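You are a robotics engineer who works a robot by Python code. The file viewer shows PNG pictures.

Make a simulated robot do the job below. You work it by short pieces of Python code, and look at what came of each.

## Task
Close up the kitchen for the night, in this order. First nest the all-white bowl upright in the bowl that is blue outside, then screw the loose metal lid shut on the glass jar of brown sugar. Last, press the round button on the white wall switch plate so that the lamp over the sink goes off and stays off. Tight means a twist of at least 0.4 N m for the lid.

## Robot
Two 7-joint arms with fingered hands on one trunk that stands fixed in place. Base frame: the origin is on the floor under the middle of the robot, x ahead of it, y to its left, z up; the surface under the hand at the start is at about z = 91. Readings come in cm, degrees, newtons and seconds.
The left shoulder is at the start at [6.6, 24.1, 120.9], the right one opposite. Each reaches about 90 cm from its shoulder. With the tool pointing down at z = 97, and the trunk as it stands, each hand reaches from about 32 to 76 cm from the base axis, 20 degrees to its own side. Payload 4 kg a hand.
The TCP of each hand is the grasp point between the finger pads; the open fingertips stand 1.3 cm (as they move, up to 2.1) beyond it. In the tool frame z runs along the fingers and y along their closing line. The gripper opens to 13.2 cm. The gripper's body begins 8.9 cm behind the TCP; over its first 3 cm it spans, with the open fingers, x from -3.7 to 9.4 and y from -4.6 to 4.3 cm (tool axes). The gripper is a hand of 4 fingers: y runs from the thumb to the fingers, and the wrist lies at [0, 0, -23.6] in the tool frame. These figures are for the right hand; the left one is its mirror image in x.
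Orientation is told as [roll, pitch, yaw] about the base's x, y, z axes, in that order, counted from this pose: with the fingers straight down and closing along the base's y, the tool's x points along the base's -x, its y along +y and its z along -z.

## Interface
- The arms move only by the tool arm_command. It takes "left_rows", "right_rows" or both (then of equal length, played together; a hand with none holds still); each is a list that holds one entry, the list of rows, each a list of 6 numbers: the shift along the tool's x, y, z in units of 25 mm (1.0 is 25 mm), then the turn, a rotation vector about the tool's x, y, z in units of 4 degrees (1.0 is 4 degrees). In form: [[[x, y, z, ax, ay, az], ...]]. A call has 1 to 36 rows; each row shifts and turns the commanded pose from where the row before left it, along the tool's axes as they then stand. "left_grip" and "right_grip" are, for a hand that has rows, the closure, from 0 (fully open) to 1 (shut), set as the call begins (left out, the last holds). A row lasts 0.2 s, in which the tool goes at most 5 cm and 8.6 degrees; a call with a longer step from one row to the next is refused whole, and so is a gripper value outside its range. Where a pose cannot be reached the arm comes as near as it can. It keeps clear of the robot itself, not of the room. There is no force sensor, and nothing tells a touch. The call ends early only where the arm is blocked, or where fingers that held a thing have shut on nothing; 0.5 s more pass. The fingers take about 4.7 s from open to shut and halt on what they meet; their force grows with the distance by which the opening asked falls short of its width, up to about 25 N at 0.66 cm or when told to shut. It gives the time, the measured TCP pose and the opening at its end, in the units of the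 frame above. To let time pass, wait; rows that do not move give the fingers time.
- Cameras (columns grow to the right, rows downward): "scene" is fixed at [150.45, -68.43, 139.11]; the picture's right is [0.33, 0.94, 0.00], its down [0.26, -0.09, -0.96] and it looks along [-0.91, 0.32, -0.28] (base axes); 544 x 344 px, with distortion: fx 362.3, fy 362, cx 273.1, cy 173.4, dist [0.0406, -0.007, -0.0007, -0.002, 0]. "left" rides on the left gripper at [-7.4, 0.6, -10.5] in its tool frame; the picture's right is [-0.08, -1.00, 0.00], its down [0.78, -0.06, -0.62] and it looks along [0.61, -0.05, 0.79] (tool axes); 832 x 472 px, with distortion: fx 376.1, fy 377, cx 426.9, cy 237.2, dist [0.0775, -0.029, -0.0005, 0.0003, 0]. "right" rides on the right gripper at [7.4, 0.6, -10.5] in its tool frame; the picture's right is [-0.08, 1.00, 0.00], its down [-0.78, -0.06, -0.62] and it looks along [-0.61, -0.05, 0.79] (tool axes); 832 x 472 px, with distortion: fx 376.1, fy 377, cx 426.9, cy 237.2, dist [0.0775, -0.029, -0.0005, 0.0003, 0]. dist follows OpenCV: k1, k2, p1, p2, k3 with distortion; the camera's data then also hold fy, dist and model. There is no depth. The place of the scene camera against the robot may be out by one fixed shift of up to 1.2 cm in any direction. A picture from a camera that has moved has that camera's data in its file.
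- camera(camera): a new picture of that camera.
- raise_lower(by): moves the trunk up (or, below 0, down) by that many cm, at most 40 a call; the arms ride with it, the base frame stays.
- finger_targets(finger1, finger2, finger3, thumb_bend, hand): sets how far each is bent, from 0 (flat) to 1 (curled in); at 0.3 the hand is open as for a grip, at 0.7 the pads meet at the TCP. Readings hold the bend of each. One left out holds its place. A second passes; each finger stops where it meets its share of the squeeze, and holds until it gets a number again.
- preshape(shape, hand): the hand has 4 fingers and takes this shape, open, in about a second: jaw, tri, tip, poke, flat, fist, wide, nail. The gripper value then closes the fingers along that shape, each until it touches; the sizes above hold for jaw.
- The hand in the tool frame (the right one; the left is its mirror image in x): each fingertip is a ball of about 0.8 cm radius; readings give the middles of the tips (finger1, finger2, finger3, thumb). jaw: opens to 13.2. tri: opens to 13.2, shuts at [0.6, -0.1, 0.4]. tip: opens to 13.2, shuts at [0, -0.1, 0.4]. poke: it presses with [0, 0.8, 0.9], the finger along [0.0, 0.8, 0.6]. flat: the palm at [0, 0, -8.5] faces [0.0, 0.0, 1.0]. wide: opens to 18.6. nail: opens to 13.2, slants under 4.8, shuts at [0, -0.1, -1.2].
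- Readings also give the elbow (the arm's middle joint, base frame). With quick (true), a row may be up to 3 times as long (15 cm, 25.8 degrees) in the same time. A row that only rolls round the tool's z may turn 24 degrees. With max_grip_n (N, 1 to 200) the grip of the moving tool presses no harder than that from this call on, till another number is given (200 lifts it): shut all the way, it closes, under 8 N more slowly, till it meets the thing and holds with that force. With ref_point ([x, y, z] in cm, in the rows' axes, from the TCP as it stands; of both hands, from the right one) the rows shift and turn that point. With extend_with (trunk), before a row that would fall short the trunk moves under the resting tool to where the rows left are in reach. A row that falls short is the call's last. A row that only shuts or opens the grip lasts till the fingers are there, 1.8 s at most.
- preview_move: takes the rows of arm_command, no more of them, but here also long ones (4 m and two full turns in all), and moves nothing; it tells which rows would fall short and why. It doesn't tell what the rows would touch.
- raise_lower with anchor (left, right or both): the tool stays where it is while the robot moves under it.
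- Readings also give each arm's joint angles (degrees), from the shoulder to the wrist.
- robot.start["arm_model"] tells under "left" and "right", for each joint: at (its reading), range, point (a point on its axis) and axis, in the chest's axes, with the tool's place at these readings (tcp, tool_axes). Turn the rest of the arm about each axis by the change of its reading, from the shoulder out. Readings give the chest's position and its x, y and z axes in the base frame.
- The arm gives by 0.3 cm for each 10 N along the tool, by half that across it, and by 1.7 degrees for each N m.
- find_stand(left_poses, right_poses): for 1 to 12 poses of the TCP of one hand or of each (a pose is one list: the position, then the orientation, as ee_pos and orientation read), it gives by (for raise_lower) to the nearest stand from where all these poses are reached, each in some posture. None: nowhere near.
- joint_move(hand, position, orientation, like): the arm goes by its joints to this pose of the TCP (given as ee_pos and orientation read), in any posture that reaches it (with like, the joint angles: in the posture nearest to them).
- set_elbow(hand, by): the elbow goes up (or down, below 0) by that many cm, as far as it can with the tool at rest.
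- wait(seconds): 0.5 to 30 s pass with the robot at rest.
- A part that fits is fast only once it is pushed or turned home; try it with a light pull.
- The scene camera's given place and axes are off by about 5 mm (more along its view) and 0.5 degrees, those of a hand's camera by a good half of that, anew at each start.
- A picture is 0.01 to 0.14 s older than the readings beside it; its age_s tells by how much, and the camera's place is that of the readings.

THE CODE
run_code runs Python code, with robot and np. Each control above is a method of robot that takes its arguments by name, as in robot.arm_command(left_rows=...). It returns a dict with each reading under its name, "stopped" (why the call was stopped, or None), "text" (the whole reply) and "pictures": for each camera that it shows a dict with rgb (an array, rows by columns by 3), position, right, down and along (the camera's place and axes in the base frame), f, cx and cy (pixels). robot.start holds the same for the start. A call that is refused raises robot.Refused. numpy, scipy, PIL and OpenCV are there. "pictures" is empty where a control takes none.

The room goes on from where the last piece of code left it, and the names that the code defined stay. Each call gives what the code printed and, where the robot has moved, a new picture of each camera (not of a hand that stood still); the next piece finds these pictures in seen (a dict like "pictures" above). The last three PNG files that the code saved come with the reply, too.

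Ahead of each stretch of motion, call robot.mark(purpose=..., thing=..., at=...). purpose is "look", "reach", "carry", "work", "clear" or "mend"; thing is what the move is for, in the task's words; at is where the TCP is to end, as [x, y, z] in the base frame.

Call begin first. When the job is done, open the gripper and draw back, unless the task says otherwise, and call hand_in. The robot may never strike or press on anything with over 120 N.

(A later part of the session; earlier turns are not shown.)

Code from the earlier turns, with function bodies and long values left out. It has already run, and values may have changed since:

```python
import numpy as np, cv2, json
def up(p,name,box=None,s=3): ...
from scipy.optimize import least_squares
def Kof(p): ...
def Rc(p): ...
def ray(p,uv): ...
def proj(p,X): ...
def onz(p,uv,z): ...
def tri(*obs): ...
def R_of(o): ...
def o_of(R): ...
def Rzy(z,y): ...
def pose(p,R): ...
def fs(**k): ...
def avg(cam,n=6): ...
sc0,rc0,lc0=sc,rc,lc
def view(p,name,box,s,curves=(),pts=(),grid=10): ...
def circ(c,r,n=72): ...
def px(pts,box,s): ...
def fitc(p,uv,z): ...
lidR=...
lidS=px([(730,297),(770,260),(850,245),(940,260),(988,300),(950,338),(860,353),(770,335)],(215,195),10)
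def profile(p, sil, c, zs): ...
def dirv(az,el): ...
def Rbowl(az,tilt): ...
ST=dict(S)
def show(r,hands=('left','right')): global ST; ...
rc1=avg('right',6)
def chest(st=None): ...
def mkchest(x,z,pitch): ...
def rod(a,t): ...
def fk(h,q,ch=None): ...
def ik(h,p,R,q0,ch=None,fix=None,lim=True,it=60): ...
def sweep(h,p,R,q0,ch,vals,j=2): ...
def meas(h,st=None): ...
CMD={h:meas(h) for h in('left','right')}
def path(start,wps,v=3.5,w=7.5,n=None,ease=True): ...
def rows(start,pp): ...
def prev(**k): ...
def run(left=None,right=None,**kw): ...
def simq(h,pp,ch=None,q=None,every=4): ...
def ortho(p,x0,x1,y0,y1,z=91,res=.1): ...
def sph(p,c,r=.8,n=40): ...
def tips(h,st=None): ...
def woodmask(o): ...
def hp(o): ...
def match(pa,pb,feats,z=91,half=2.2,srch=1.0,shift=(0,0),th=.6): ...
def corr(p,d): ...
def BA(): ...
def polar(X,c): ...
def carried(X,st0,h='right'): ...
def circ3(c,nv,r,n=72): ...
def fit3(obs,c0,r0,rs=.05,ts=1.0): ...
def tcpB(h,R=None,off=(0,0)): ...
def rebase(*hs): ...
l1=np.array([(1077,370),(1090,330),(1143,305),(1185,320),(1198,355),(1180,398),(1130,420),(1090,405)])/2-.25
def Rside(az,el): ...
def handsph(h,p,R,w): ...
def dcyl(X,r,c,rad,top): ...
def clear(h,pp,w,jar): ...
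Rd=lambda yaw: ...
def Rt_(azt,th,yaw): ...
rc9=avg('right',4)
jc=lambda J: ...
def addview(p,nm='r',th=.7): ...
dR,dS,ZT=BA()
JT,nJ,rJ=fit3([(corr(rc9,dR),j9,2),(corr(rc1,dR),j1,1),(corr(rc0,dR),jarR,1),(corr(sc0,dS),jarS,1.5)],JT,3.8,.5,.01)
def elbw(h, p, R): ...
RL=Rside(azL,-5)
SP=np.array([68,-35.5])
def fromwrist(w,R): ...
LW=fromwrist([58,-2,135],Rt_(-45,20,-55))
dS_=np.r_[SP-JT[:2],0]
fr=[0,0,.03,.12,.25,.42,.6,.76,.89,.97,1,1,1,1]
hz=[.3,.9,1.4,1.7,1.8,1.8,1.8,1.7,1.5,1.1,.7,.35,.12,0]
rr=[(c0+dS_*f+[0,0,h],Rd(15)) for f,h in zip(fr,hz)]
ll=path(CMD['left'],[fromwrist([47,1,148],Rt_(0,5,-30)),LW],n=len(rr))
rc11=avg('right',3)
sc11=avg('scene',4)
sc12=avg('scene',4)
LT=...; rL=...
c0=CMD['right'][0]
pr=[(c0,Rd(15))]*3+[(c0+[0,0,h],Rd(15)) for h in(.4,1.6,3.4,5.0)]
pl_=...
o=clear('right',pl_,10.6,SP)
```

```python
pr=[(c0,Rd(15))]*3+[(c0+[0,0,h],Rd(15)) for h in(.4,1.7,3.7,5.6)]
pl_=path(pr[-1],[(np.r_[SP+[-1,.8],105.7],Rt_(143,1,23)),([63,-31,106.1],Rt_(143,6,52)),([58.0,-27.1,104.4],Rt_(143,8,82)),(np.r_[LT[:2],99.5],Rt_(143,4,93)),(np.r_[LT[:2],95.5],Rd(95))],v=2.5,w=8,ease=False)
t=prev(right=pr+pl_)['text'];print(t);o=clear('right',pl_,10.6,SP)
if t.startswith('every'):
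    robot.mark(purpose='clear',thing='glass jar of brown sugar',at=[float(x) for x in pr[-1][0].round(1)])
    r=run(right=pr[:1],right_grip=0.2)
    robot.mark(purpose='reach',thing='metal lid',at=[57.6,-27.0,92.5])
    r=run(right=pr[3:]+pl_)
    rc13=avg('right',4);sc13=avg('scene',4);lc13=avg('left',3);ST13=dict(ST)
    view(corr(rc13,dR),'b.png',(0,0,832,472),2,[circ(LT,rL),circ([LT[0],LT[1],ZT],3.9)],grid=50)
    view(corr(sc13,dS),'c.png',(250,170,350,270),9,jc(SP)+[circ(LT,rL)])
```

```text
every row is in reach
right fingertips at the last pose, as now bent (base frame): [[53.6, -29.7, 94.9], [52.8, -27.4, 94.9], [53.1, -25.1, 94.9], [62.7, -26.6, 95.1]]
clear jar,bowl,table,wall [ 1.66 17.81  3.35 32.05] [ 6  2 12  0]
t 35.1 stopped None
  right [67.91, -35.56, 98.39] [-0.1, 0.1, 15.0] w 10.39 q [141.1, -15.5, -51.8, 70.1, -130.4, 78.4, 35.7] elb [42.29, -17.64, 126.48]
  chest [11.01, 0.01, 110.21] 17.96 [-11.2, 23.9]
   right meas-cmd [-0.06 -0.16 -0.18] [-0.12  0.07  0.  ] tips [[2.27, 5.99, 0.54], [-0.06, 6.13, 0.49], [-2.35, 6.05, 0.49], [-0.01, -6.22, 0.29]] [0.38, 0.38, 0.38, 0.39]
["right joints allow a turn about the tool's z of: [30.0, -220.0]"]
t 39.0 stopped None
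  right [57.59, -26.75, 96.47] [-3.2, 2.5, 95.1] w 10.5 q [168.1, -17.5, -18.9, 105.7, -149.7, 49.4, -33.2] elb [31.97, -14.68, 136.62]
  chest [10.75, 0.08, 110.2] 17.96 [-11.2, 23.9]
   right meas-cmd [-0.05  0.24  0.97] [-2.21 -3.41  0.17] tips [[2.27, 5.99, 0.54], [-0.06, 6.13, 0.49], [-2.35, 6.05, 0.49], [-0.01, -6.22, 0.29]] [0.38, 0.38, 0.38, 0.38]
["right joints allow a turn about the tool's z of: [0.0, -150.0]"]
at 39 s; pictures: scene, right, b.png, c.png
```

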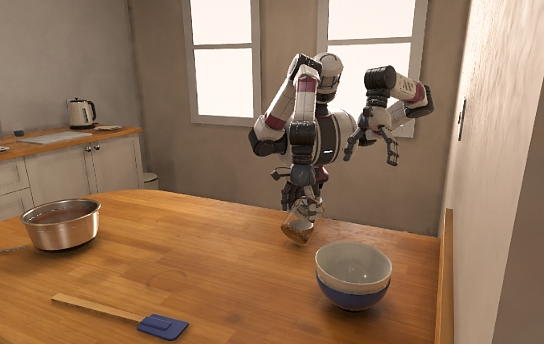

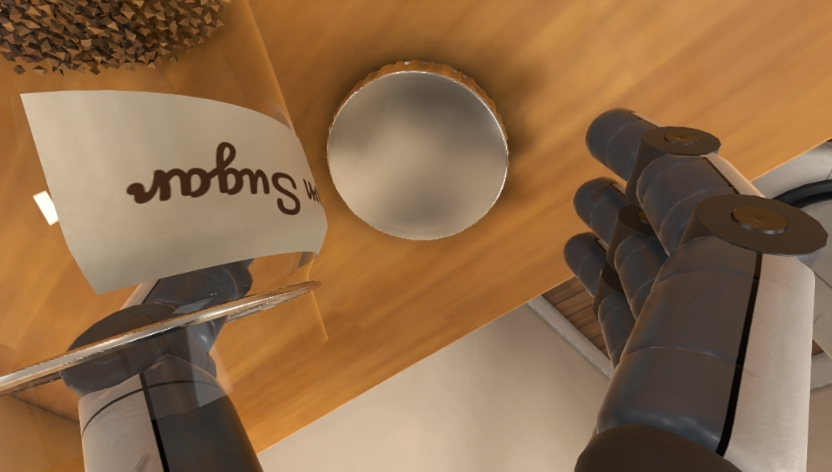

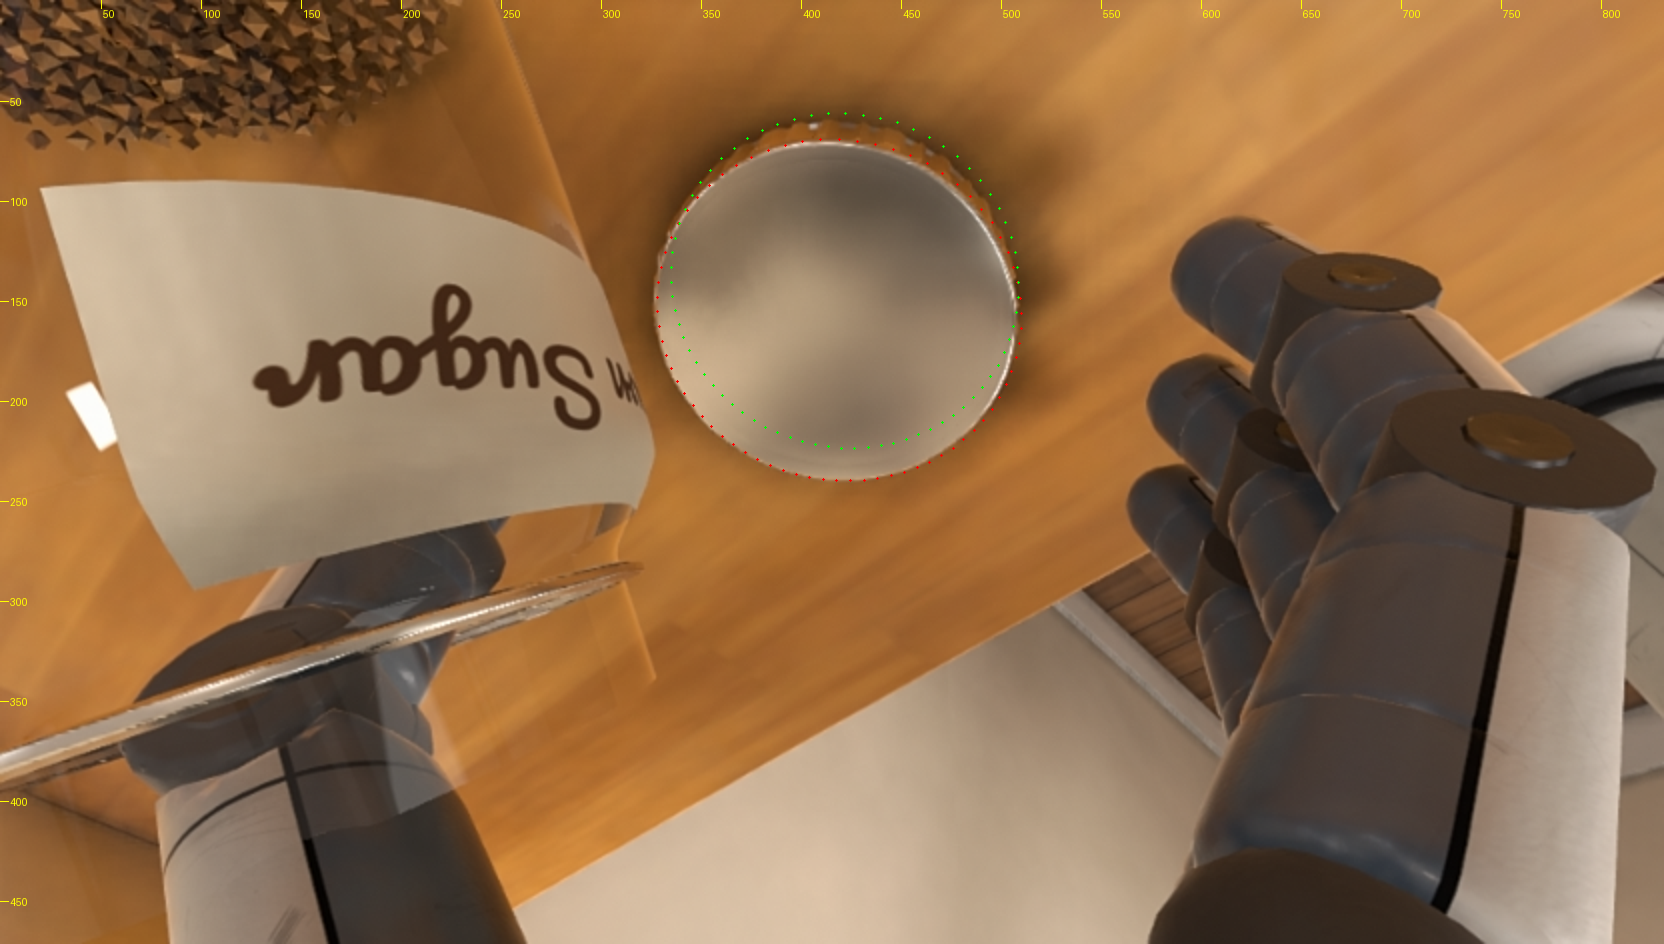

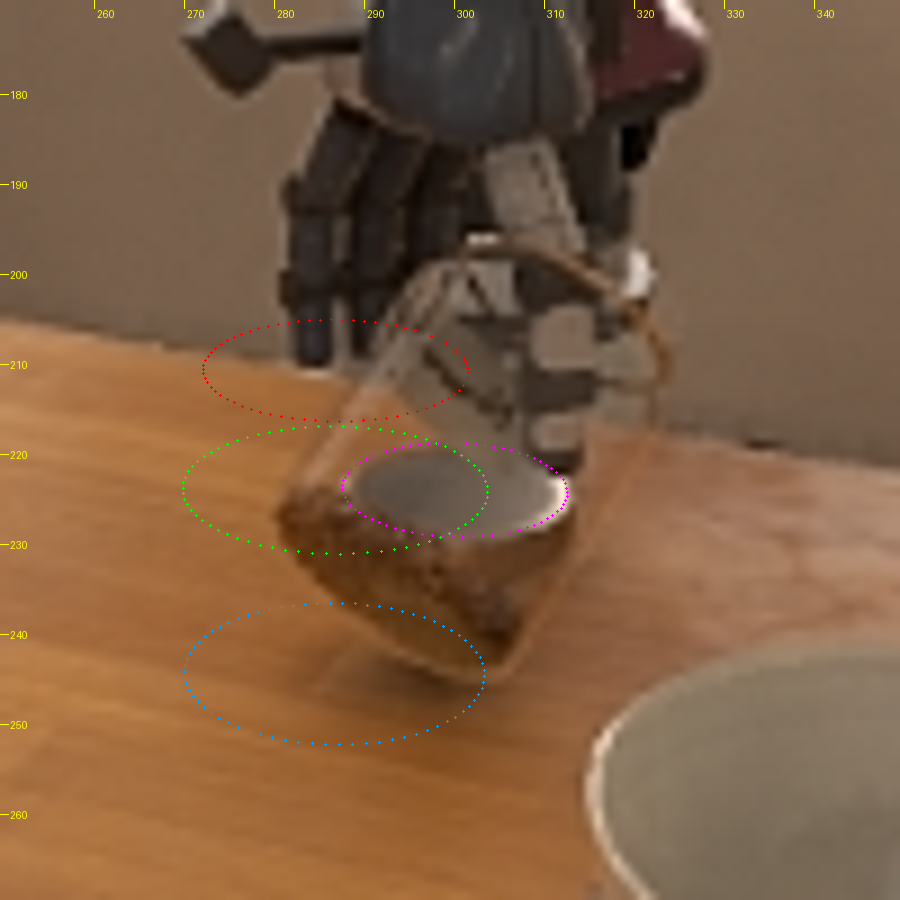

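```python
print(r['text'])
rc14=avg('right',4);sc14=avg('scene',8);lc14=avg('left',3)
print(np.abs(rc14['rgb'].astype(int)-rc13['rgb']).mean())
view(corr(rc14,dR),'a.png',(0,0,420,472),2.6,grid=50)
view(corr(sc14,dS),'b.png',(270,185,335,255),15,[np.vstack([sph(sc14,t) for t in tips('right')])],grid=5)
up(lc14,'c.png',None,1.5)
print(tips('right'))
```

```text
t: 39.0
left_ee_pos: [63.16, -7.78, 112.47]
left_orientation: [3.4, -19.8, -55.7]
left_grip_width: 11.81
left_shape: jaw
left_bend: [0.34, 0.34, 0.34, 0.34]
left_fingertips: [[-2.3, 6.74, 0.52], [0.0, 6.68, 0.55], [2.3, 6.68, 0.51], [-0.06, -6.86, 0.36]]
left_joint angles: [135.8, 6.1, 92.3, 69.5, 107.5, 85.4, -78.6]
left_elbow: [43.62, 24.94, 125.6]
right_ee_pos: [57.59, -26.75, 96.47]
right_orientation: [-3.2, 2.5, 95.1]
right_grip_width: 10.5
right_shape: jaw
right_bend: [0.38, 0.38, 0.38, 0.38]
right_fingertips: [[2.27, 5.99, 0.54], [-0.06, 6.13, 0.49], [-2.35, 6.05, 0.49], [-0.01, -6.22, 0.29]]
right_joint angles: [168.1, -17.5, -18.9, 105.7, -149.7, 49.4, -33.2]
right_elbow: [31.97, -14.68, 136.62]
right joints allow a turn about the tool's z of: [0.0, -150.0]
trunk travel left (down, up): [-11.2, 23.9]
chest position: [10.75, 0.08, 110.2]
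chest axes: [[0.9513, -0.0006, -0.3083], [0.0, 1.0, -0.0019], [0.3083, 0.0018, 0.9513]]
4.261661879345937
[[ 51.87 -29.58  95.7 ]
 [ 51.52 -27.27  95.64]
 [ 51.4  -24.98  95.54]
 [ 63.79 -26.18  96.53]]
at 39 s; pictures: a.png, b.png, c.png
```

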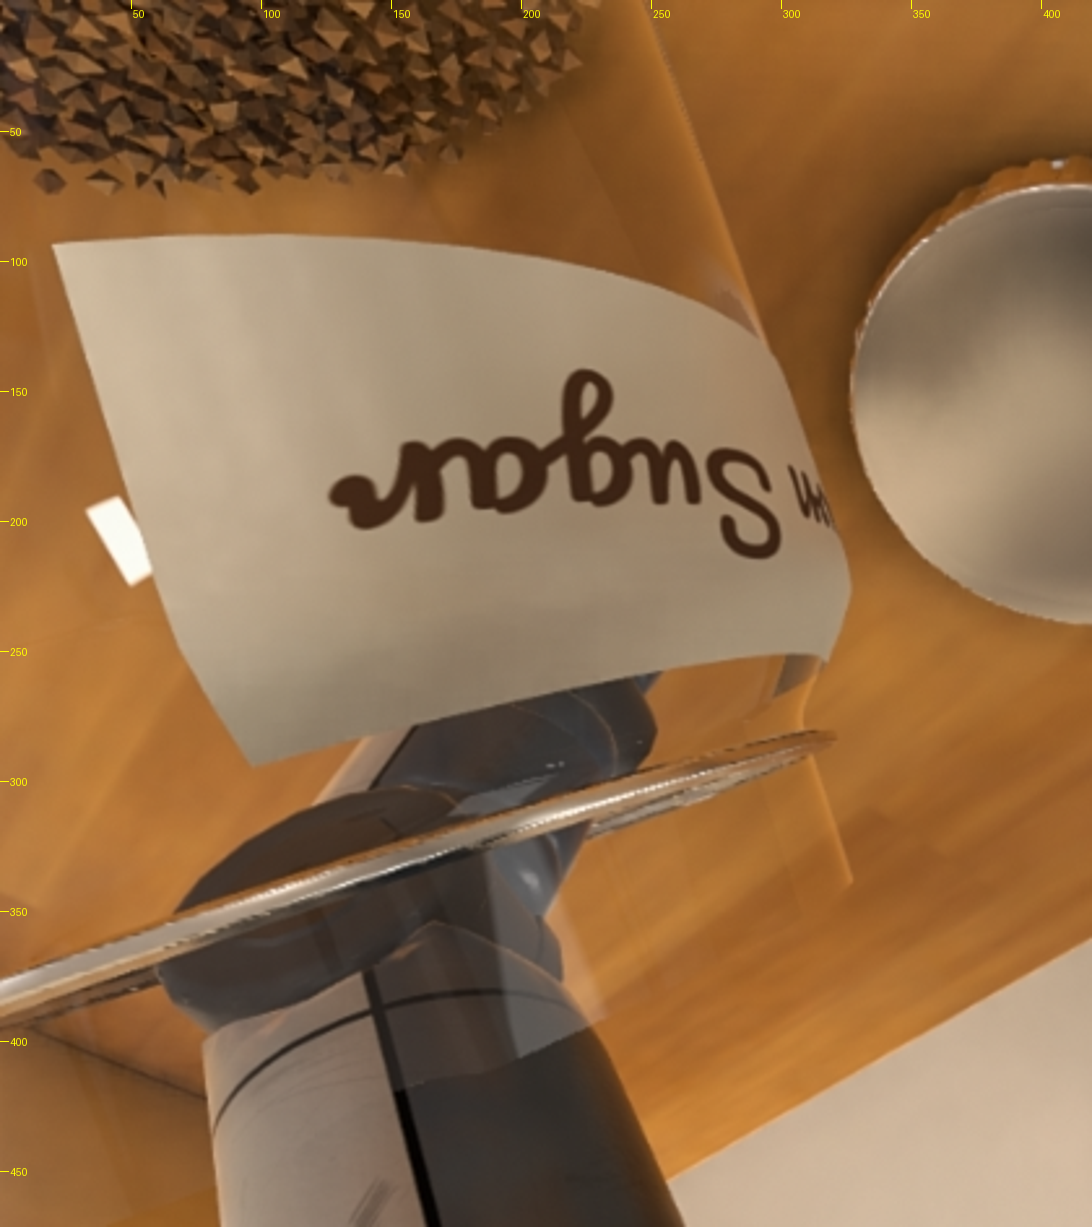

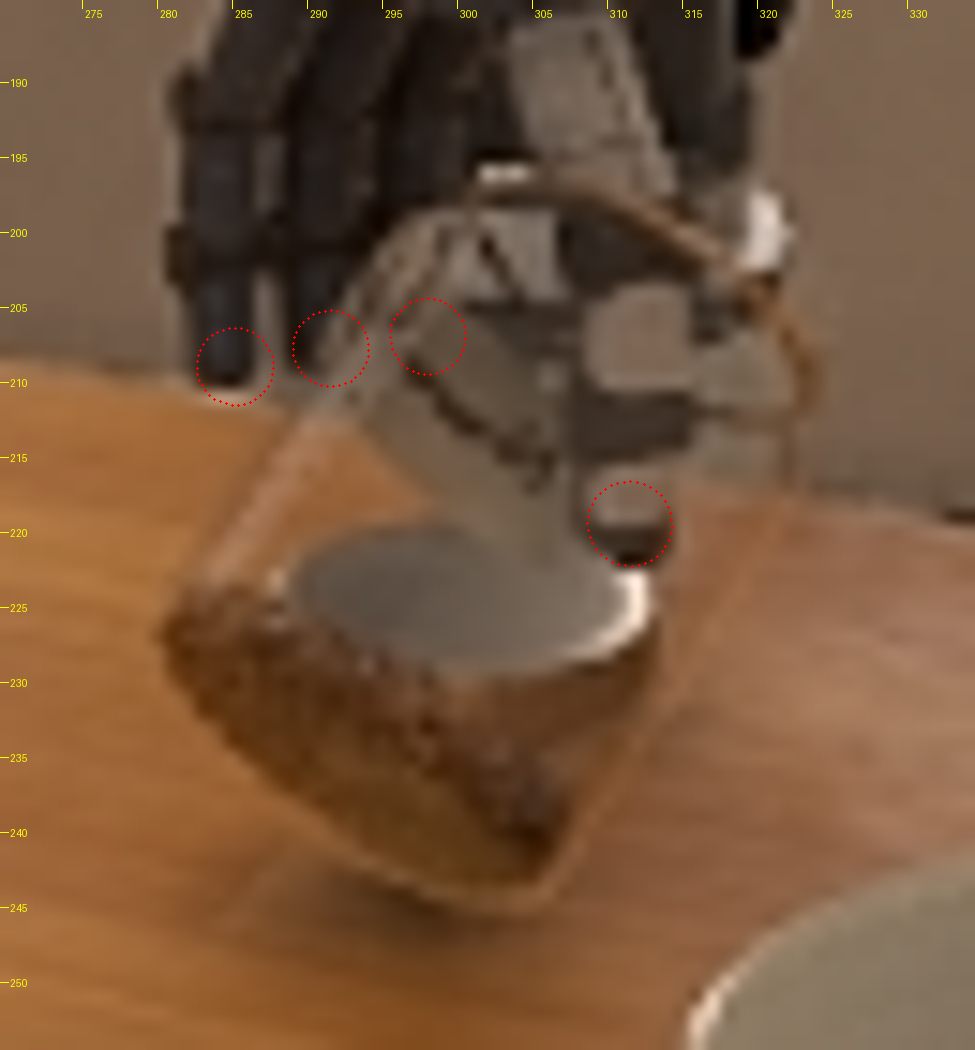

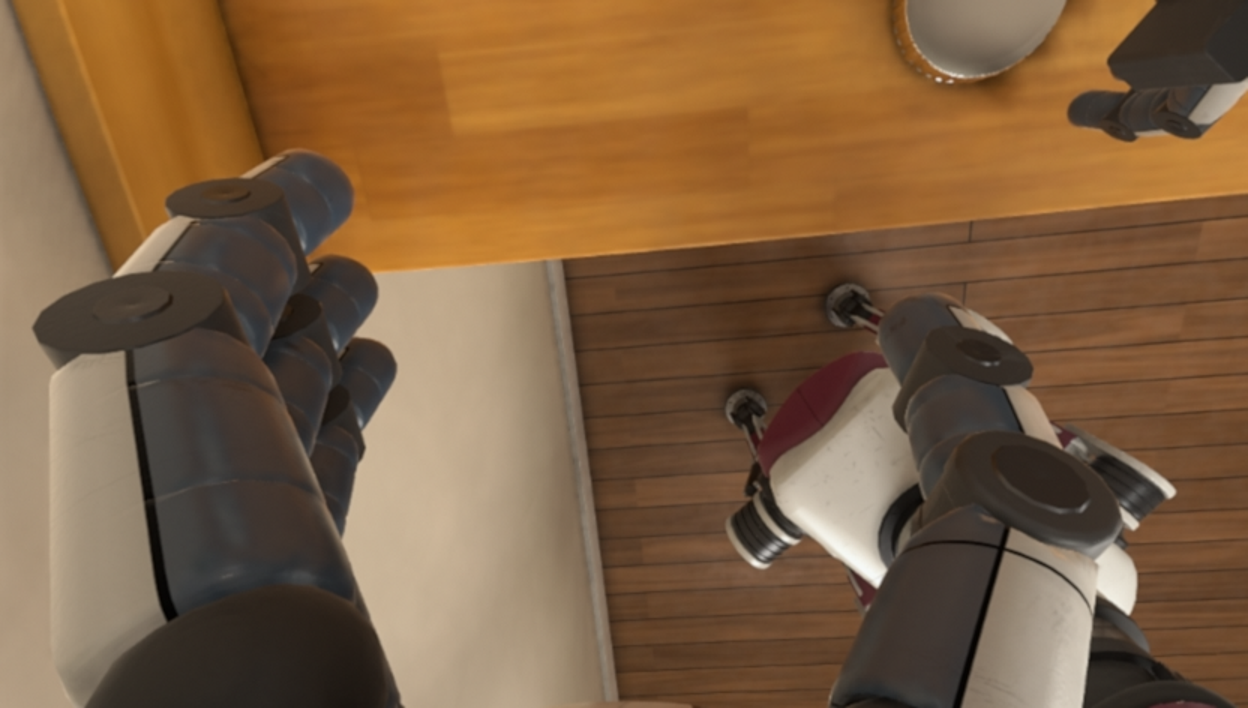

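```python
pr_,ps_=corr(rc14,dR),corr(sc14,dS)
ringR=px([(0,990),(200,918),(400,853),(600,795),(760,750),(830,738),(720,785),(600,826),(130,984),(30,1015)],(0,0),2.6)
ringS=px([(470,205),(520,190),(600,198),(680,232),(760,295),(800,350),(812,390),(770,415),(700,412)],(270,185),15)
silR=px([(650,30),(700,170),(760,335),(800,430),(835,530)],(0,0),2.6)
silS=px([(205,560),(260,470),(310,370),(560,885),(650,735),(740,590)],(270,185),15)
botS=px([(160,635),(200,715),(290,815),(400,885),(500,917),(550,900)],(270,185),15)
neckR=px([(810,770),(850,880)],(0,0),2.6)
HJ=JT[2]-ZT
def dline(p,uv,c,a):
    d=ray(p,uv);n=np.cross(d,a);n/=np.linalg.norm(n,axis=1)[:,None];return np.abs(n@(c-p['position']))
def dcirc(p,uv,C):
    d=ray(p,uv);return np.array([np.linalg.norm(np.cross(C-p['position'],k),axis=1).min() for k in d])
def resj(x):
    c=x[:3];a=dirv(x[3],90-x[4]);C=circ3(c,a,3.75,1500)
    low=c[2]-HJ*a[2]+.5*a[2]-4.0*np.sin(np.radians(x[4]))-.5
    return np.r_[dcirc(pr_,ringR,C)/.05,dcirc(ps_,ringS,C)/.25,(dline(pr_,silR,c,a)-4.5)/.05,(dline(ps_,silS,c,a)-4.5)/.25,(low-ZT)/.3]
s=least_squares(resj,[65,-29,100,120,42],diff_step=1e-4);x=s.x;print(x,s.fun)
cJ=x[:3];aJ=dirv(x[3],90-x[4]);azJ,tJ=x[3:5];bJ=cJ-HJ*aJ;print('base centre',bJ,'neck r',dline(pr_,neckR,cJ,aJ))
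d=ray(pr_,neckR[1]);A_=np.c_[d,-aJ];tt=np.linalg.lstsq(A_,cJ-pr_['position'],rcond=None)[0];print('neck top above ring',tt[1])
jcs=[circ3(cJ,aJ,3.75,200),circ3(cJ+tt[1]*aJ,aJ,3.6,200),circ3(cJ-1.5*aJ,aJ,4.5,200),circ3(bJ+.5*aJ,aJ,4.5,200),circ3(bJ,aJ,4.0,200)]
view(pr_,'a.png',(0,0,420,472),2.4,jcs,grid=50);view(ps_,'b.png',(270,185,335,255),14,jcs,grid=5)
p,R=meas('right');X,rad=handsph('right',p,R,10.5)
for k in range(15,len(X)):
    v=X[k]-cJ;h=v@aJ;rv=v-h*aJ;print(k,X[k],rad[k],'h %.2f'%h,'radial %.2f'%np.linalg.norm(rv),'down-side %.2f lateral %.2f'%(rv@dirv(azJ,-tJ),rv@dirv(azJ+90,0)))
```

```text
[ 63.37 -25.86 100.86 118.84  54.4 ] [ 0.2   0.35  0.19  0.5   0.7   0.56  0.22  0.66  0.26  0.09  0.01  1.23  0.6   0.22  0.24  0.41  0.38  0.93  0.32 -0.57 -0.66 -0.5   0.79  0.72 -1.27 -1.
 -0.   -0.63 -0.68 -0.54 -0.67]
base centre [ 67.76 -33.83  94.35] neck r [3.43 3.46]
neck top above ring 1.6235663291499853
15 [ 63.83 -26.2   96.42] 0.9 h -3.00 radial 3.32 down-side 3.31 lateral -0.24
16 [ 63.95 -26.1   98.33] 1.15 h -1.87 radial 1.82 down-side 1.78 lateral -0.39
17 [ 62.98 -26.05 101.38] 1.3 h 0.32 radial 0.59 down-side -0.41 lateral 0.43
18 [ 61.5  -26.08 103.69] 1.2 h 2.23 radial 2.57 down-side -1.89 lateral 1.75
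19 [ 57.04 -34.24 107.75] 2.0 h 0.53 radial 12.55 down-side -8.10 lateral 9.59
20 [ 57.35 -31.28 108.16] 1.2 h 2.75 radial 10.55 down-side -7.01 lateral 7.89
21 [ 56.7  -26.17 111.43] 3.8 h 8.55 radial 9.13 down-side -6.88 lateral 6.00
22 [ 56.46 -26.02 115.42] 4.0 h 11.08 radial 11.71 down-side -9.98 lateral 6.13
23 [ 56.19 -25.84 120.01] 5.0 h 13.98 radial 14.93 down-side -13.54 lateral 6.28
24 [ 59.07 -24.43 107.5 ] 2.3 h 6.57 radial 4.62 down-side -3.45 lateral 3.07
25 [ 54.5  -24.85 107.24] 2.3 h 7.92 radial 7.60 down-side -2.18 lateral 7.28
26 [ 59.37 -27.81 107.64] 2.3 h 4.13 radial 6.98 down-side -5.38 lateral 4.44
27 [ 54.8  -28.23 107.39] 2.3 h 5.48 radial 9.57 down-side -4.11 lateral 8.65
at 39 s; pictures: a.png, b.png
```

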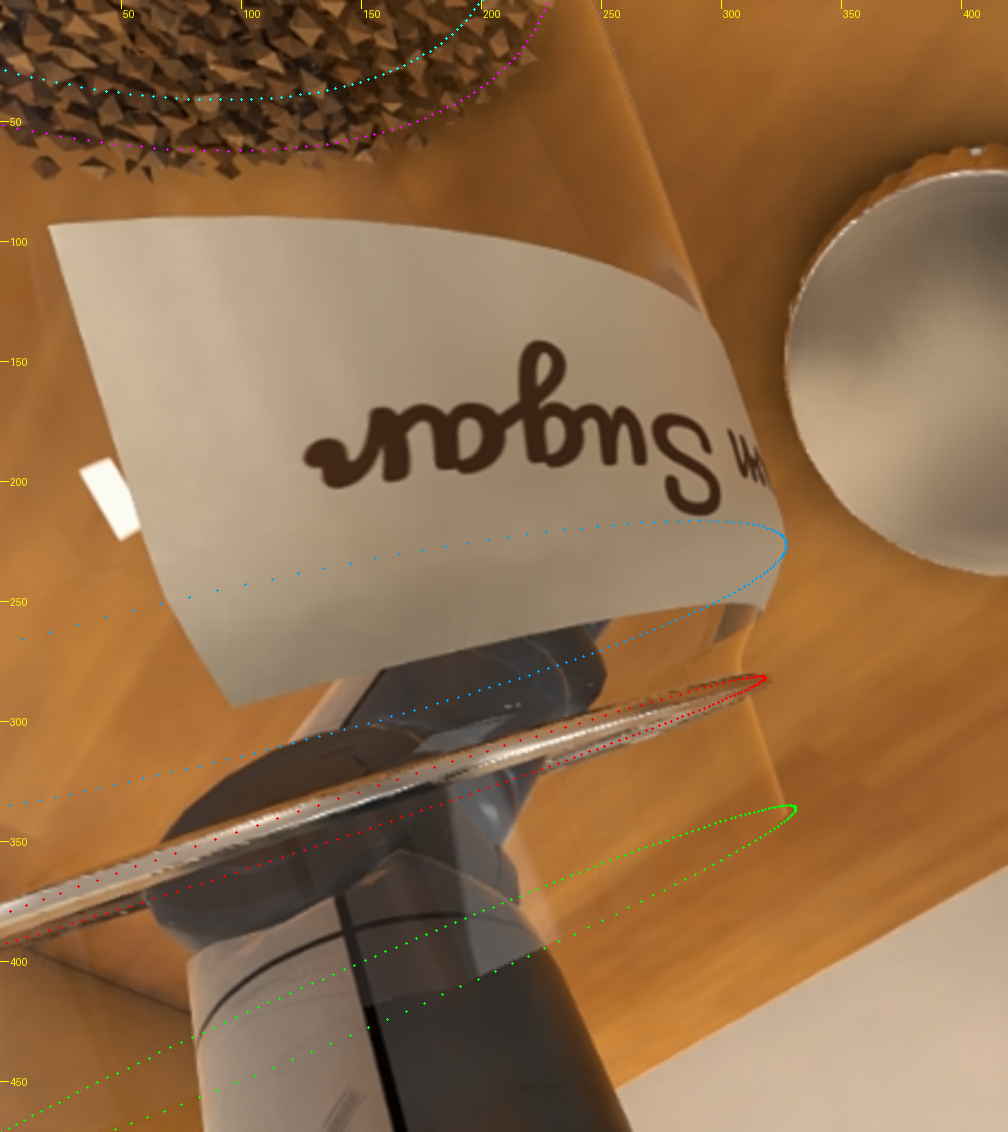

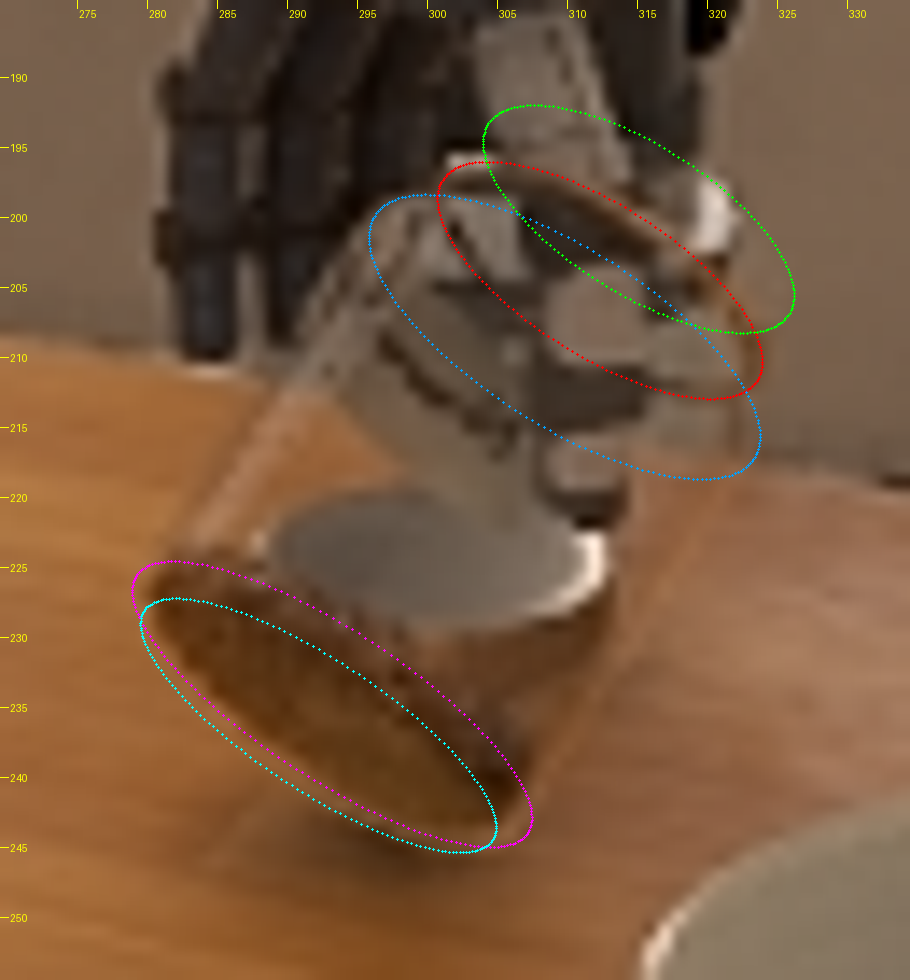

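```python
PV=bJ+4.2*dirv(azJ,-tJ);b0=PV-4.2*dirv(azJ,0);print(PV,b0)
pm,Rm=meas('right');uJ=-dirv(azJ,0)
pp=path(CMD['right'],[(pm+[0,0,.1],Rm)],n=3,ease=False)+[(pm+d*uJ+[0,0,dz],Rm) for d,dz in((.25,.45),(.55,.8),(.9,1.15),(1.3,1.5),(1.75,1.85),(2.2,2.15),(2.5,2.3))]
t=prev(right=pp)['text'];print(t)
```

```text
[ 66.58 -31.69  90.94] [ 68.6  -35.36  90.94]
every row is in reach
right fingertips at the last pose, as now bent (base frame): [[53.1, -31.8, 97.9], [52.8, -29.5, 97.8], [52.7, -27.2, 97.7], [65.2, -28.4, 98.7]]
at 39 s; pictures: scene
```

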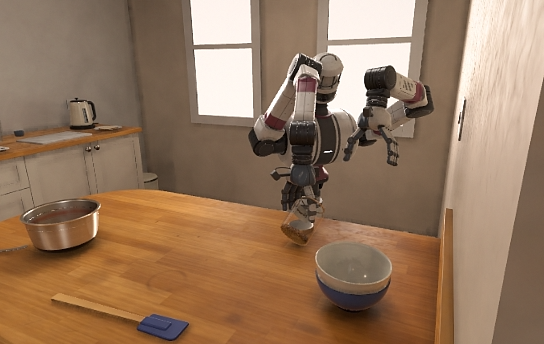

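```python
robot.mark(purpose='mend',thing='glass jar of brown sugar',at=[62.5,-36.0,100.0])
r=run(right=pp)
rc15=avg('right',3);sc15=avg('scene',6)
def jarcs(az,t,pv=None):
    pv=PV if pv is None else pv
    a=dirv(az,90-t);b=pv-4.2*dirv(az,-t);c=b+HJ*a
    return [circ3(c,a,3.75,150),circ3(c+1.6*a,a,3.45,150),circ3(c-1.5*a,a,4.5,150),circ3(b+.5*a,a,4.5,150)]
view(corr(rc15,dR),'a.png',(0,0,520,472),2.2,jarcs(azJ,45),grid=50);view(corr(sc15,dS),'b.png',(262,180,335,258),13,jarcs(azJ,45),grid=5)
```

```text
t 41.6 stopped None
  right [58.9, -28.99, 98.77] [-3.4, 2.4, 95.0] w 10.5 q [168.8, -14.9, -20.9, 101.8, -153.0, 53.1, -32.7] elb [31.7, -16.56, 137.32]
  chest [11.18, 0.02, 110.14] 18.2 [-11.2, 23.9]
   right meas-cmd [ 0.1  -0.05  0.  ] [ 0.12 -0.19 -0.09] tips [[2.27, 5.99, 0.54], [-0.06, 6.13, 0.49], [-2.35, 6.05, 0.49], [0.04, -6.32, 0.4]] [0.38, 0.38, 0.38, 0.38]
["right joints allow a turn about the tool's z of: [0.0, -140.0]"]
at 42 s; pictures: scene, right, a.png, b.png
```

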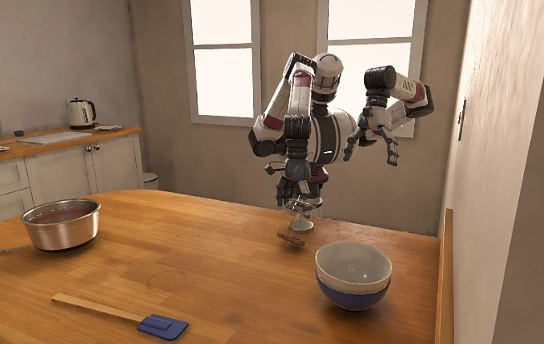

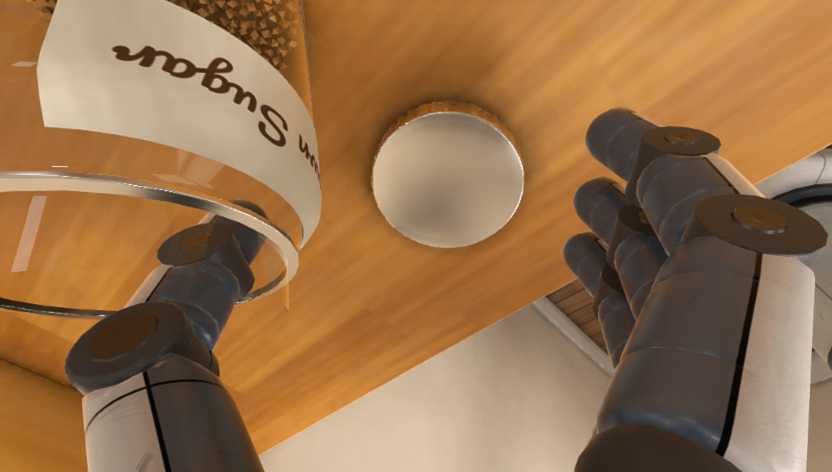

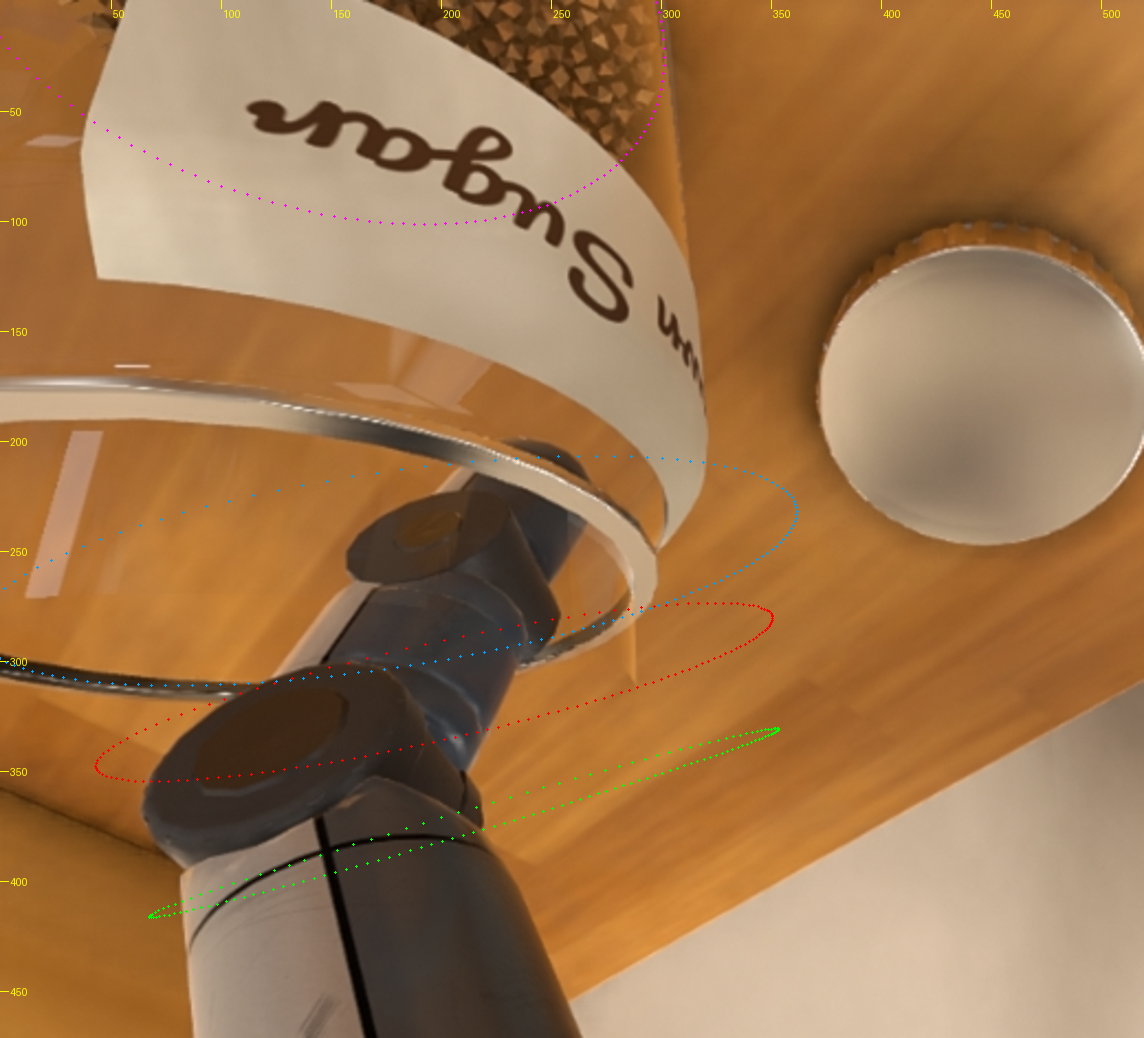

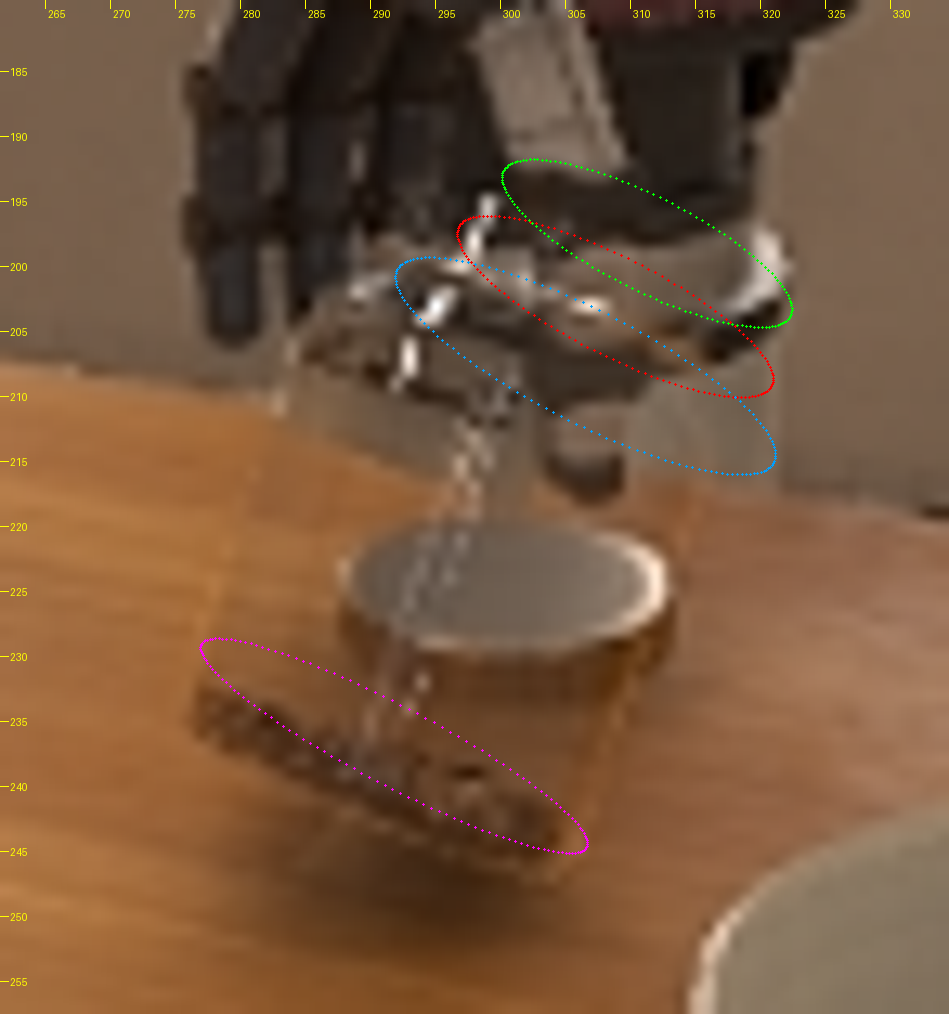

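```python
pr_,ps_=corr(rc15,dR),corr(sc15,dS)
ringR=px([(0,398),(150,397),(330,420),(480,460),(590,515),(642,580),(615,630),(540,658),(200,692),(60,678)],(0,0),2.2)
ringS=px([(380,245),(690,350)],(262,180),13)
silR=px([(668,20),(680,150),(695,280),(705,400)],(0,0),2.2)
silS=px([(250,480),(215,620),(580,820),(640,640),(680,520)],(262,180),13)
s=least_squares(resj,[65,-29,102,120,30],diff_step=1e-4,loss='soft_l1');x=s.x;print(x,s.fun)
cJ=x[:3];aJ=dirv(x[3],90-x[4]);azJ,tJ=x[3:5];bJ=cJ-HJ*aJ;PV=bJ+4.2*dirv(azJ,-tJ);b0=PV-4.2*dirv(azJ,0);print(PV,b0)
view(pr_,'a.png',(0,0,520,472),2.2,jarcs(azJ,tJ),grid=50);view(ps_,'b.png',(262,180,335,258),13,jarcs(azJ,tJ),grid=5)
p,R=meas('right');X,rad=handsph('right',p,R,10.5)
for k in range(15,19):
    v=X[k]-cJ;h=v@aJ;rv=v-h*aJ;print(k,X[k],rad[k],'h %.2f'%h,'radial %.2f'%np.linalg.norm(rv),'down-side %.2f lateral %.2f'%(rv@dirv(azJ,-tJ),rv@dirv(azJ+90,0)))
```

```text
[ 65.49 -29.77 102.63 115.79  31.34] [ 0.13  0.39  0.28  0.25  1.31  0.8   0.93  0.71  0.1   0.49  0.1   0.7  -1.15 -0.18  1.61  2.13 -0.53 -1.94  0.08 -0.38 -0.69 -0.55]
[ 66.46 -31.78  90.9 ] [ 68.29 -35.56  90.9 ]
15 [ 65.14 -28.45  98.74] 0.9 h -2.62 radial 3.18 down-side 3.17 lateral -0.26
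16 [ 65.26 -28.35 100.65] 1.15 h -0.97 radial 2.24 down-side 2.21 lateral -0.40
17 [ 64.28 -28.31 103.7 ] 1.3 h 1.87 radial 1.12 down-side 1.02 lateral 0.46
18 [ 62.78 -28.35 106.01] 1.2 h 4.17 radial 1.85 down-side 0.35 lateral 1.82
at 42 s; pictures: a.png, b.png
```

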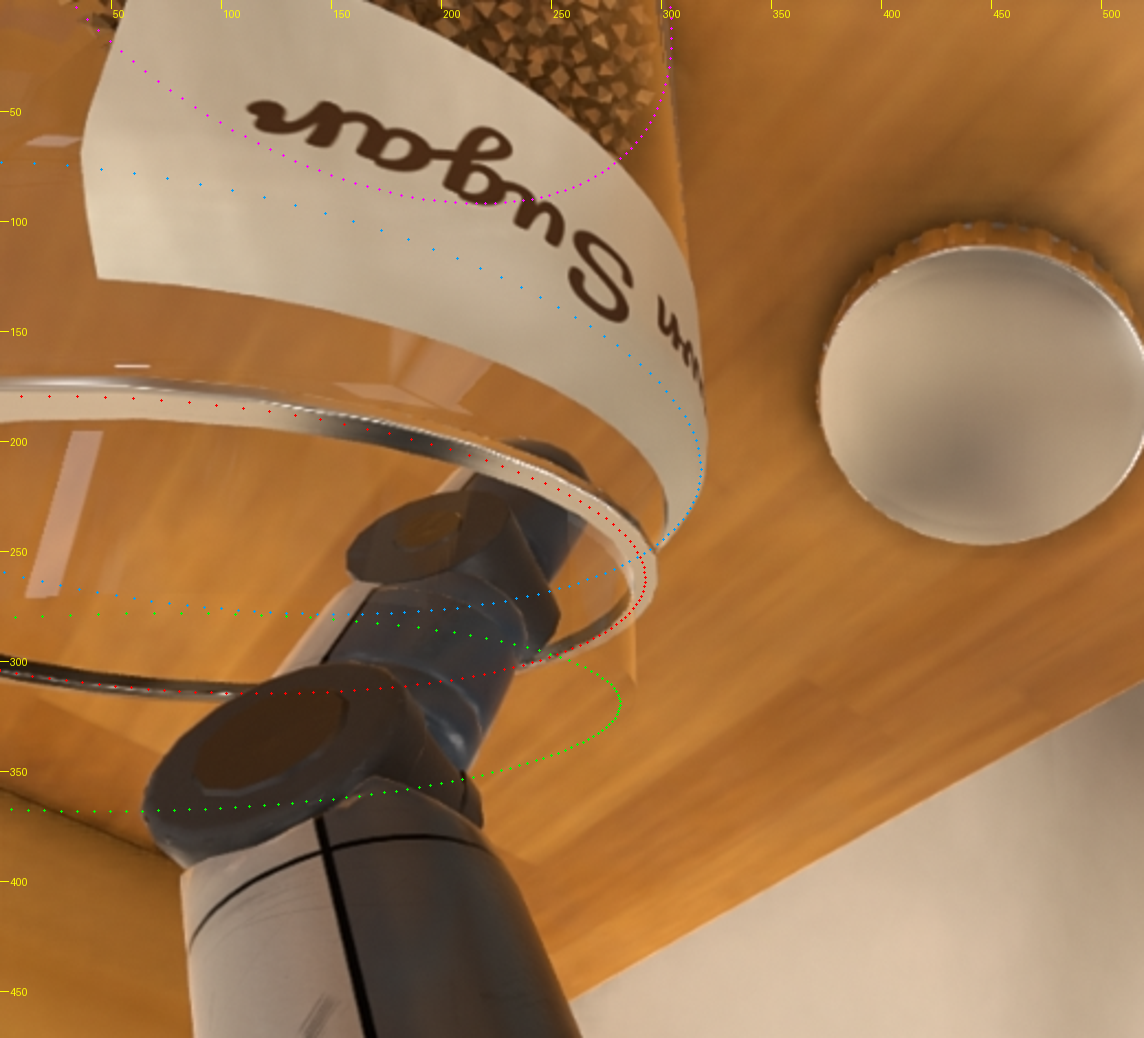

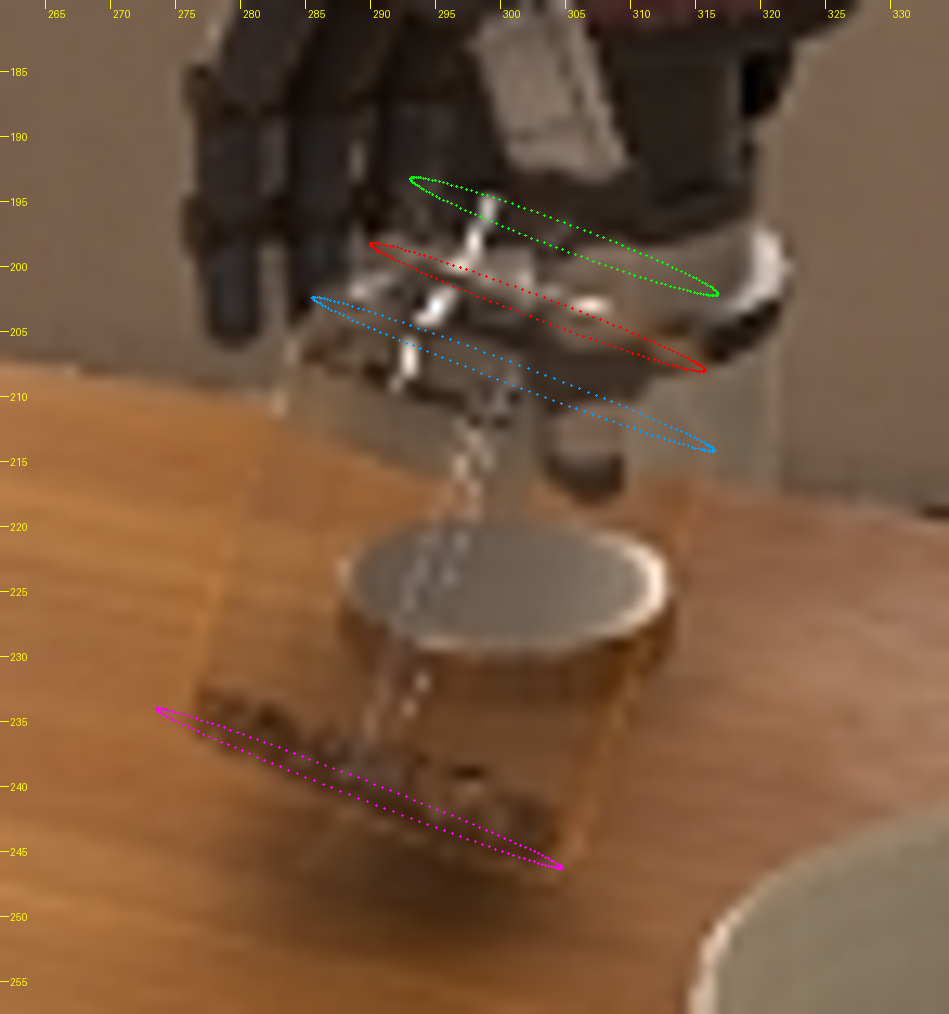

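```python
p0,Rm=CMD['right'];uJ=-dirv(azJ,0)
pp=[(p0+d*uJ+[0,0,min(.8,d*.25)],Rm) for d in(.4,1.1,1.9,2.7,3.5,4.2,4.8,5.3,5.7,6.1,6.5,6.9,7.3)]
t=prev(right=pp)['text'];print(t)
if t.startswith('every'):
    r=run(right=pp)
    rc16=avg('right',3);sc16=avg('scene',6)
    view(corr(rc16,dR),'a.png',(0,0,832,472),1.8,jarcs(azJ,0),grid=50);view(corr(sc16,dS),'b.png',(245,175,325,262),12,jarcs(azJ,0),grid=5)
```

```text
every row is in reach
right fingertips at the last pose, as now bent (base frame): [[56.3, -38.4, 98.8], [56.0, -36.1, 98.7], [55.9, -33.8, 98.6], [68.3, -35.0, 99.4]]
t 44.7 stopped None
  right [61.9, -35.43, 99.56] [-3.3, 2.4, 95.0] w 10.5 q [160.2, -13.0, -33.9, 91.1, -146.5, 60.7, -42.7] elb [36.14, -18.22, 134.6]
  chest [11.1, -0.01, 110.07] 18.34 [-11.2, 23.9]
   right meas-cmd [-0.07  0.08 -0.01] [ 0.11 -0.09 -0.1 ] tips [[2.27, 5.99, 0.54], [-0.06, 6.13, 0.49], [-2.35, 6.05, 0.49], [0.02, -6.19, 0.35]] [0.38, 0.38, 0.38, 0.38]
["right joints allow a turn about the tool's z of: [20.0, -140.0]"]
at 45 s; pictures: scene, right, a.png, b.png
```

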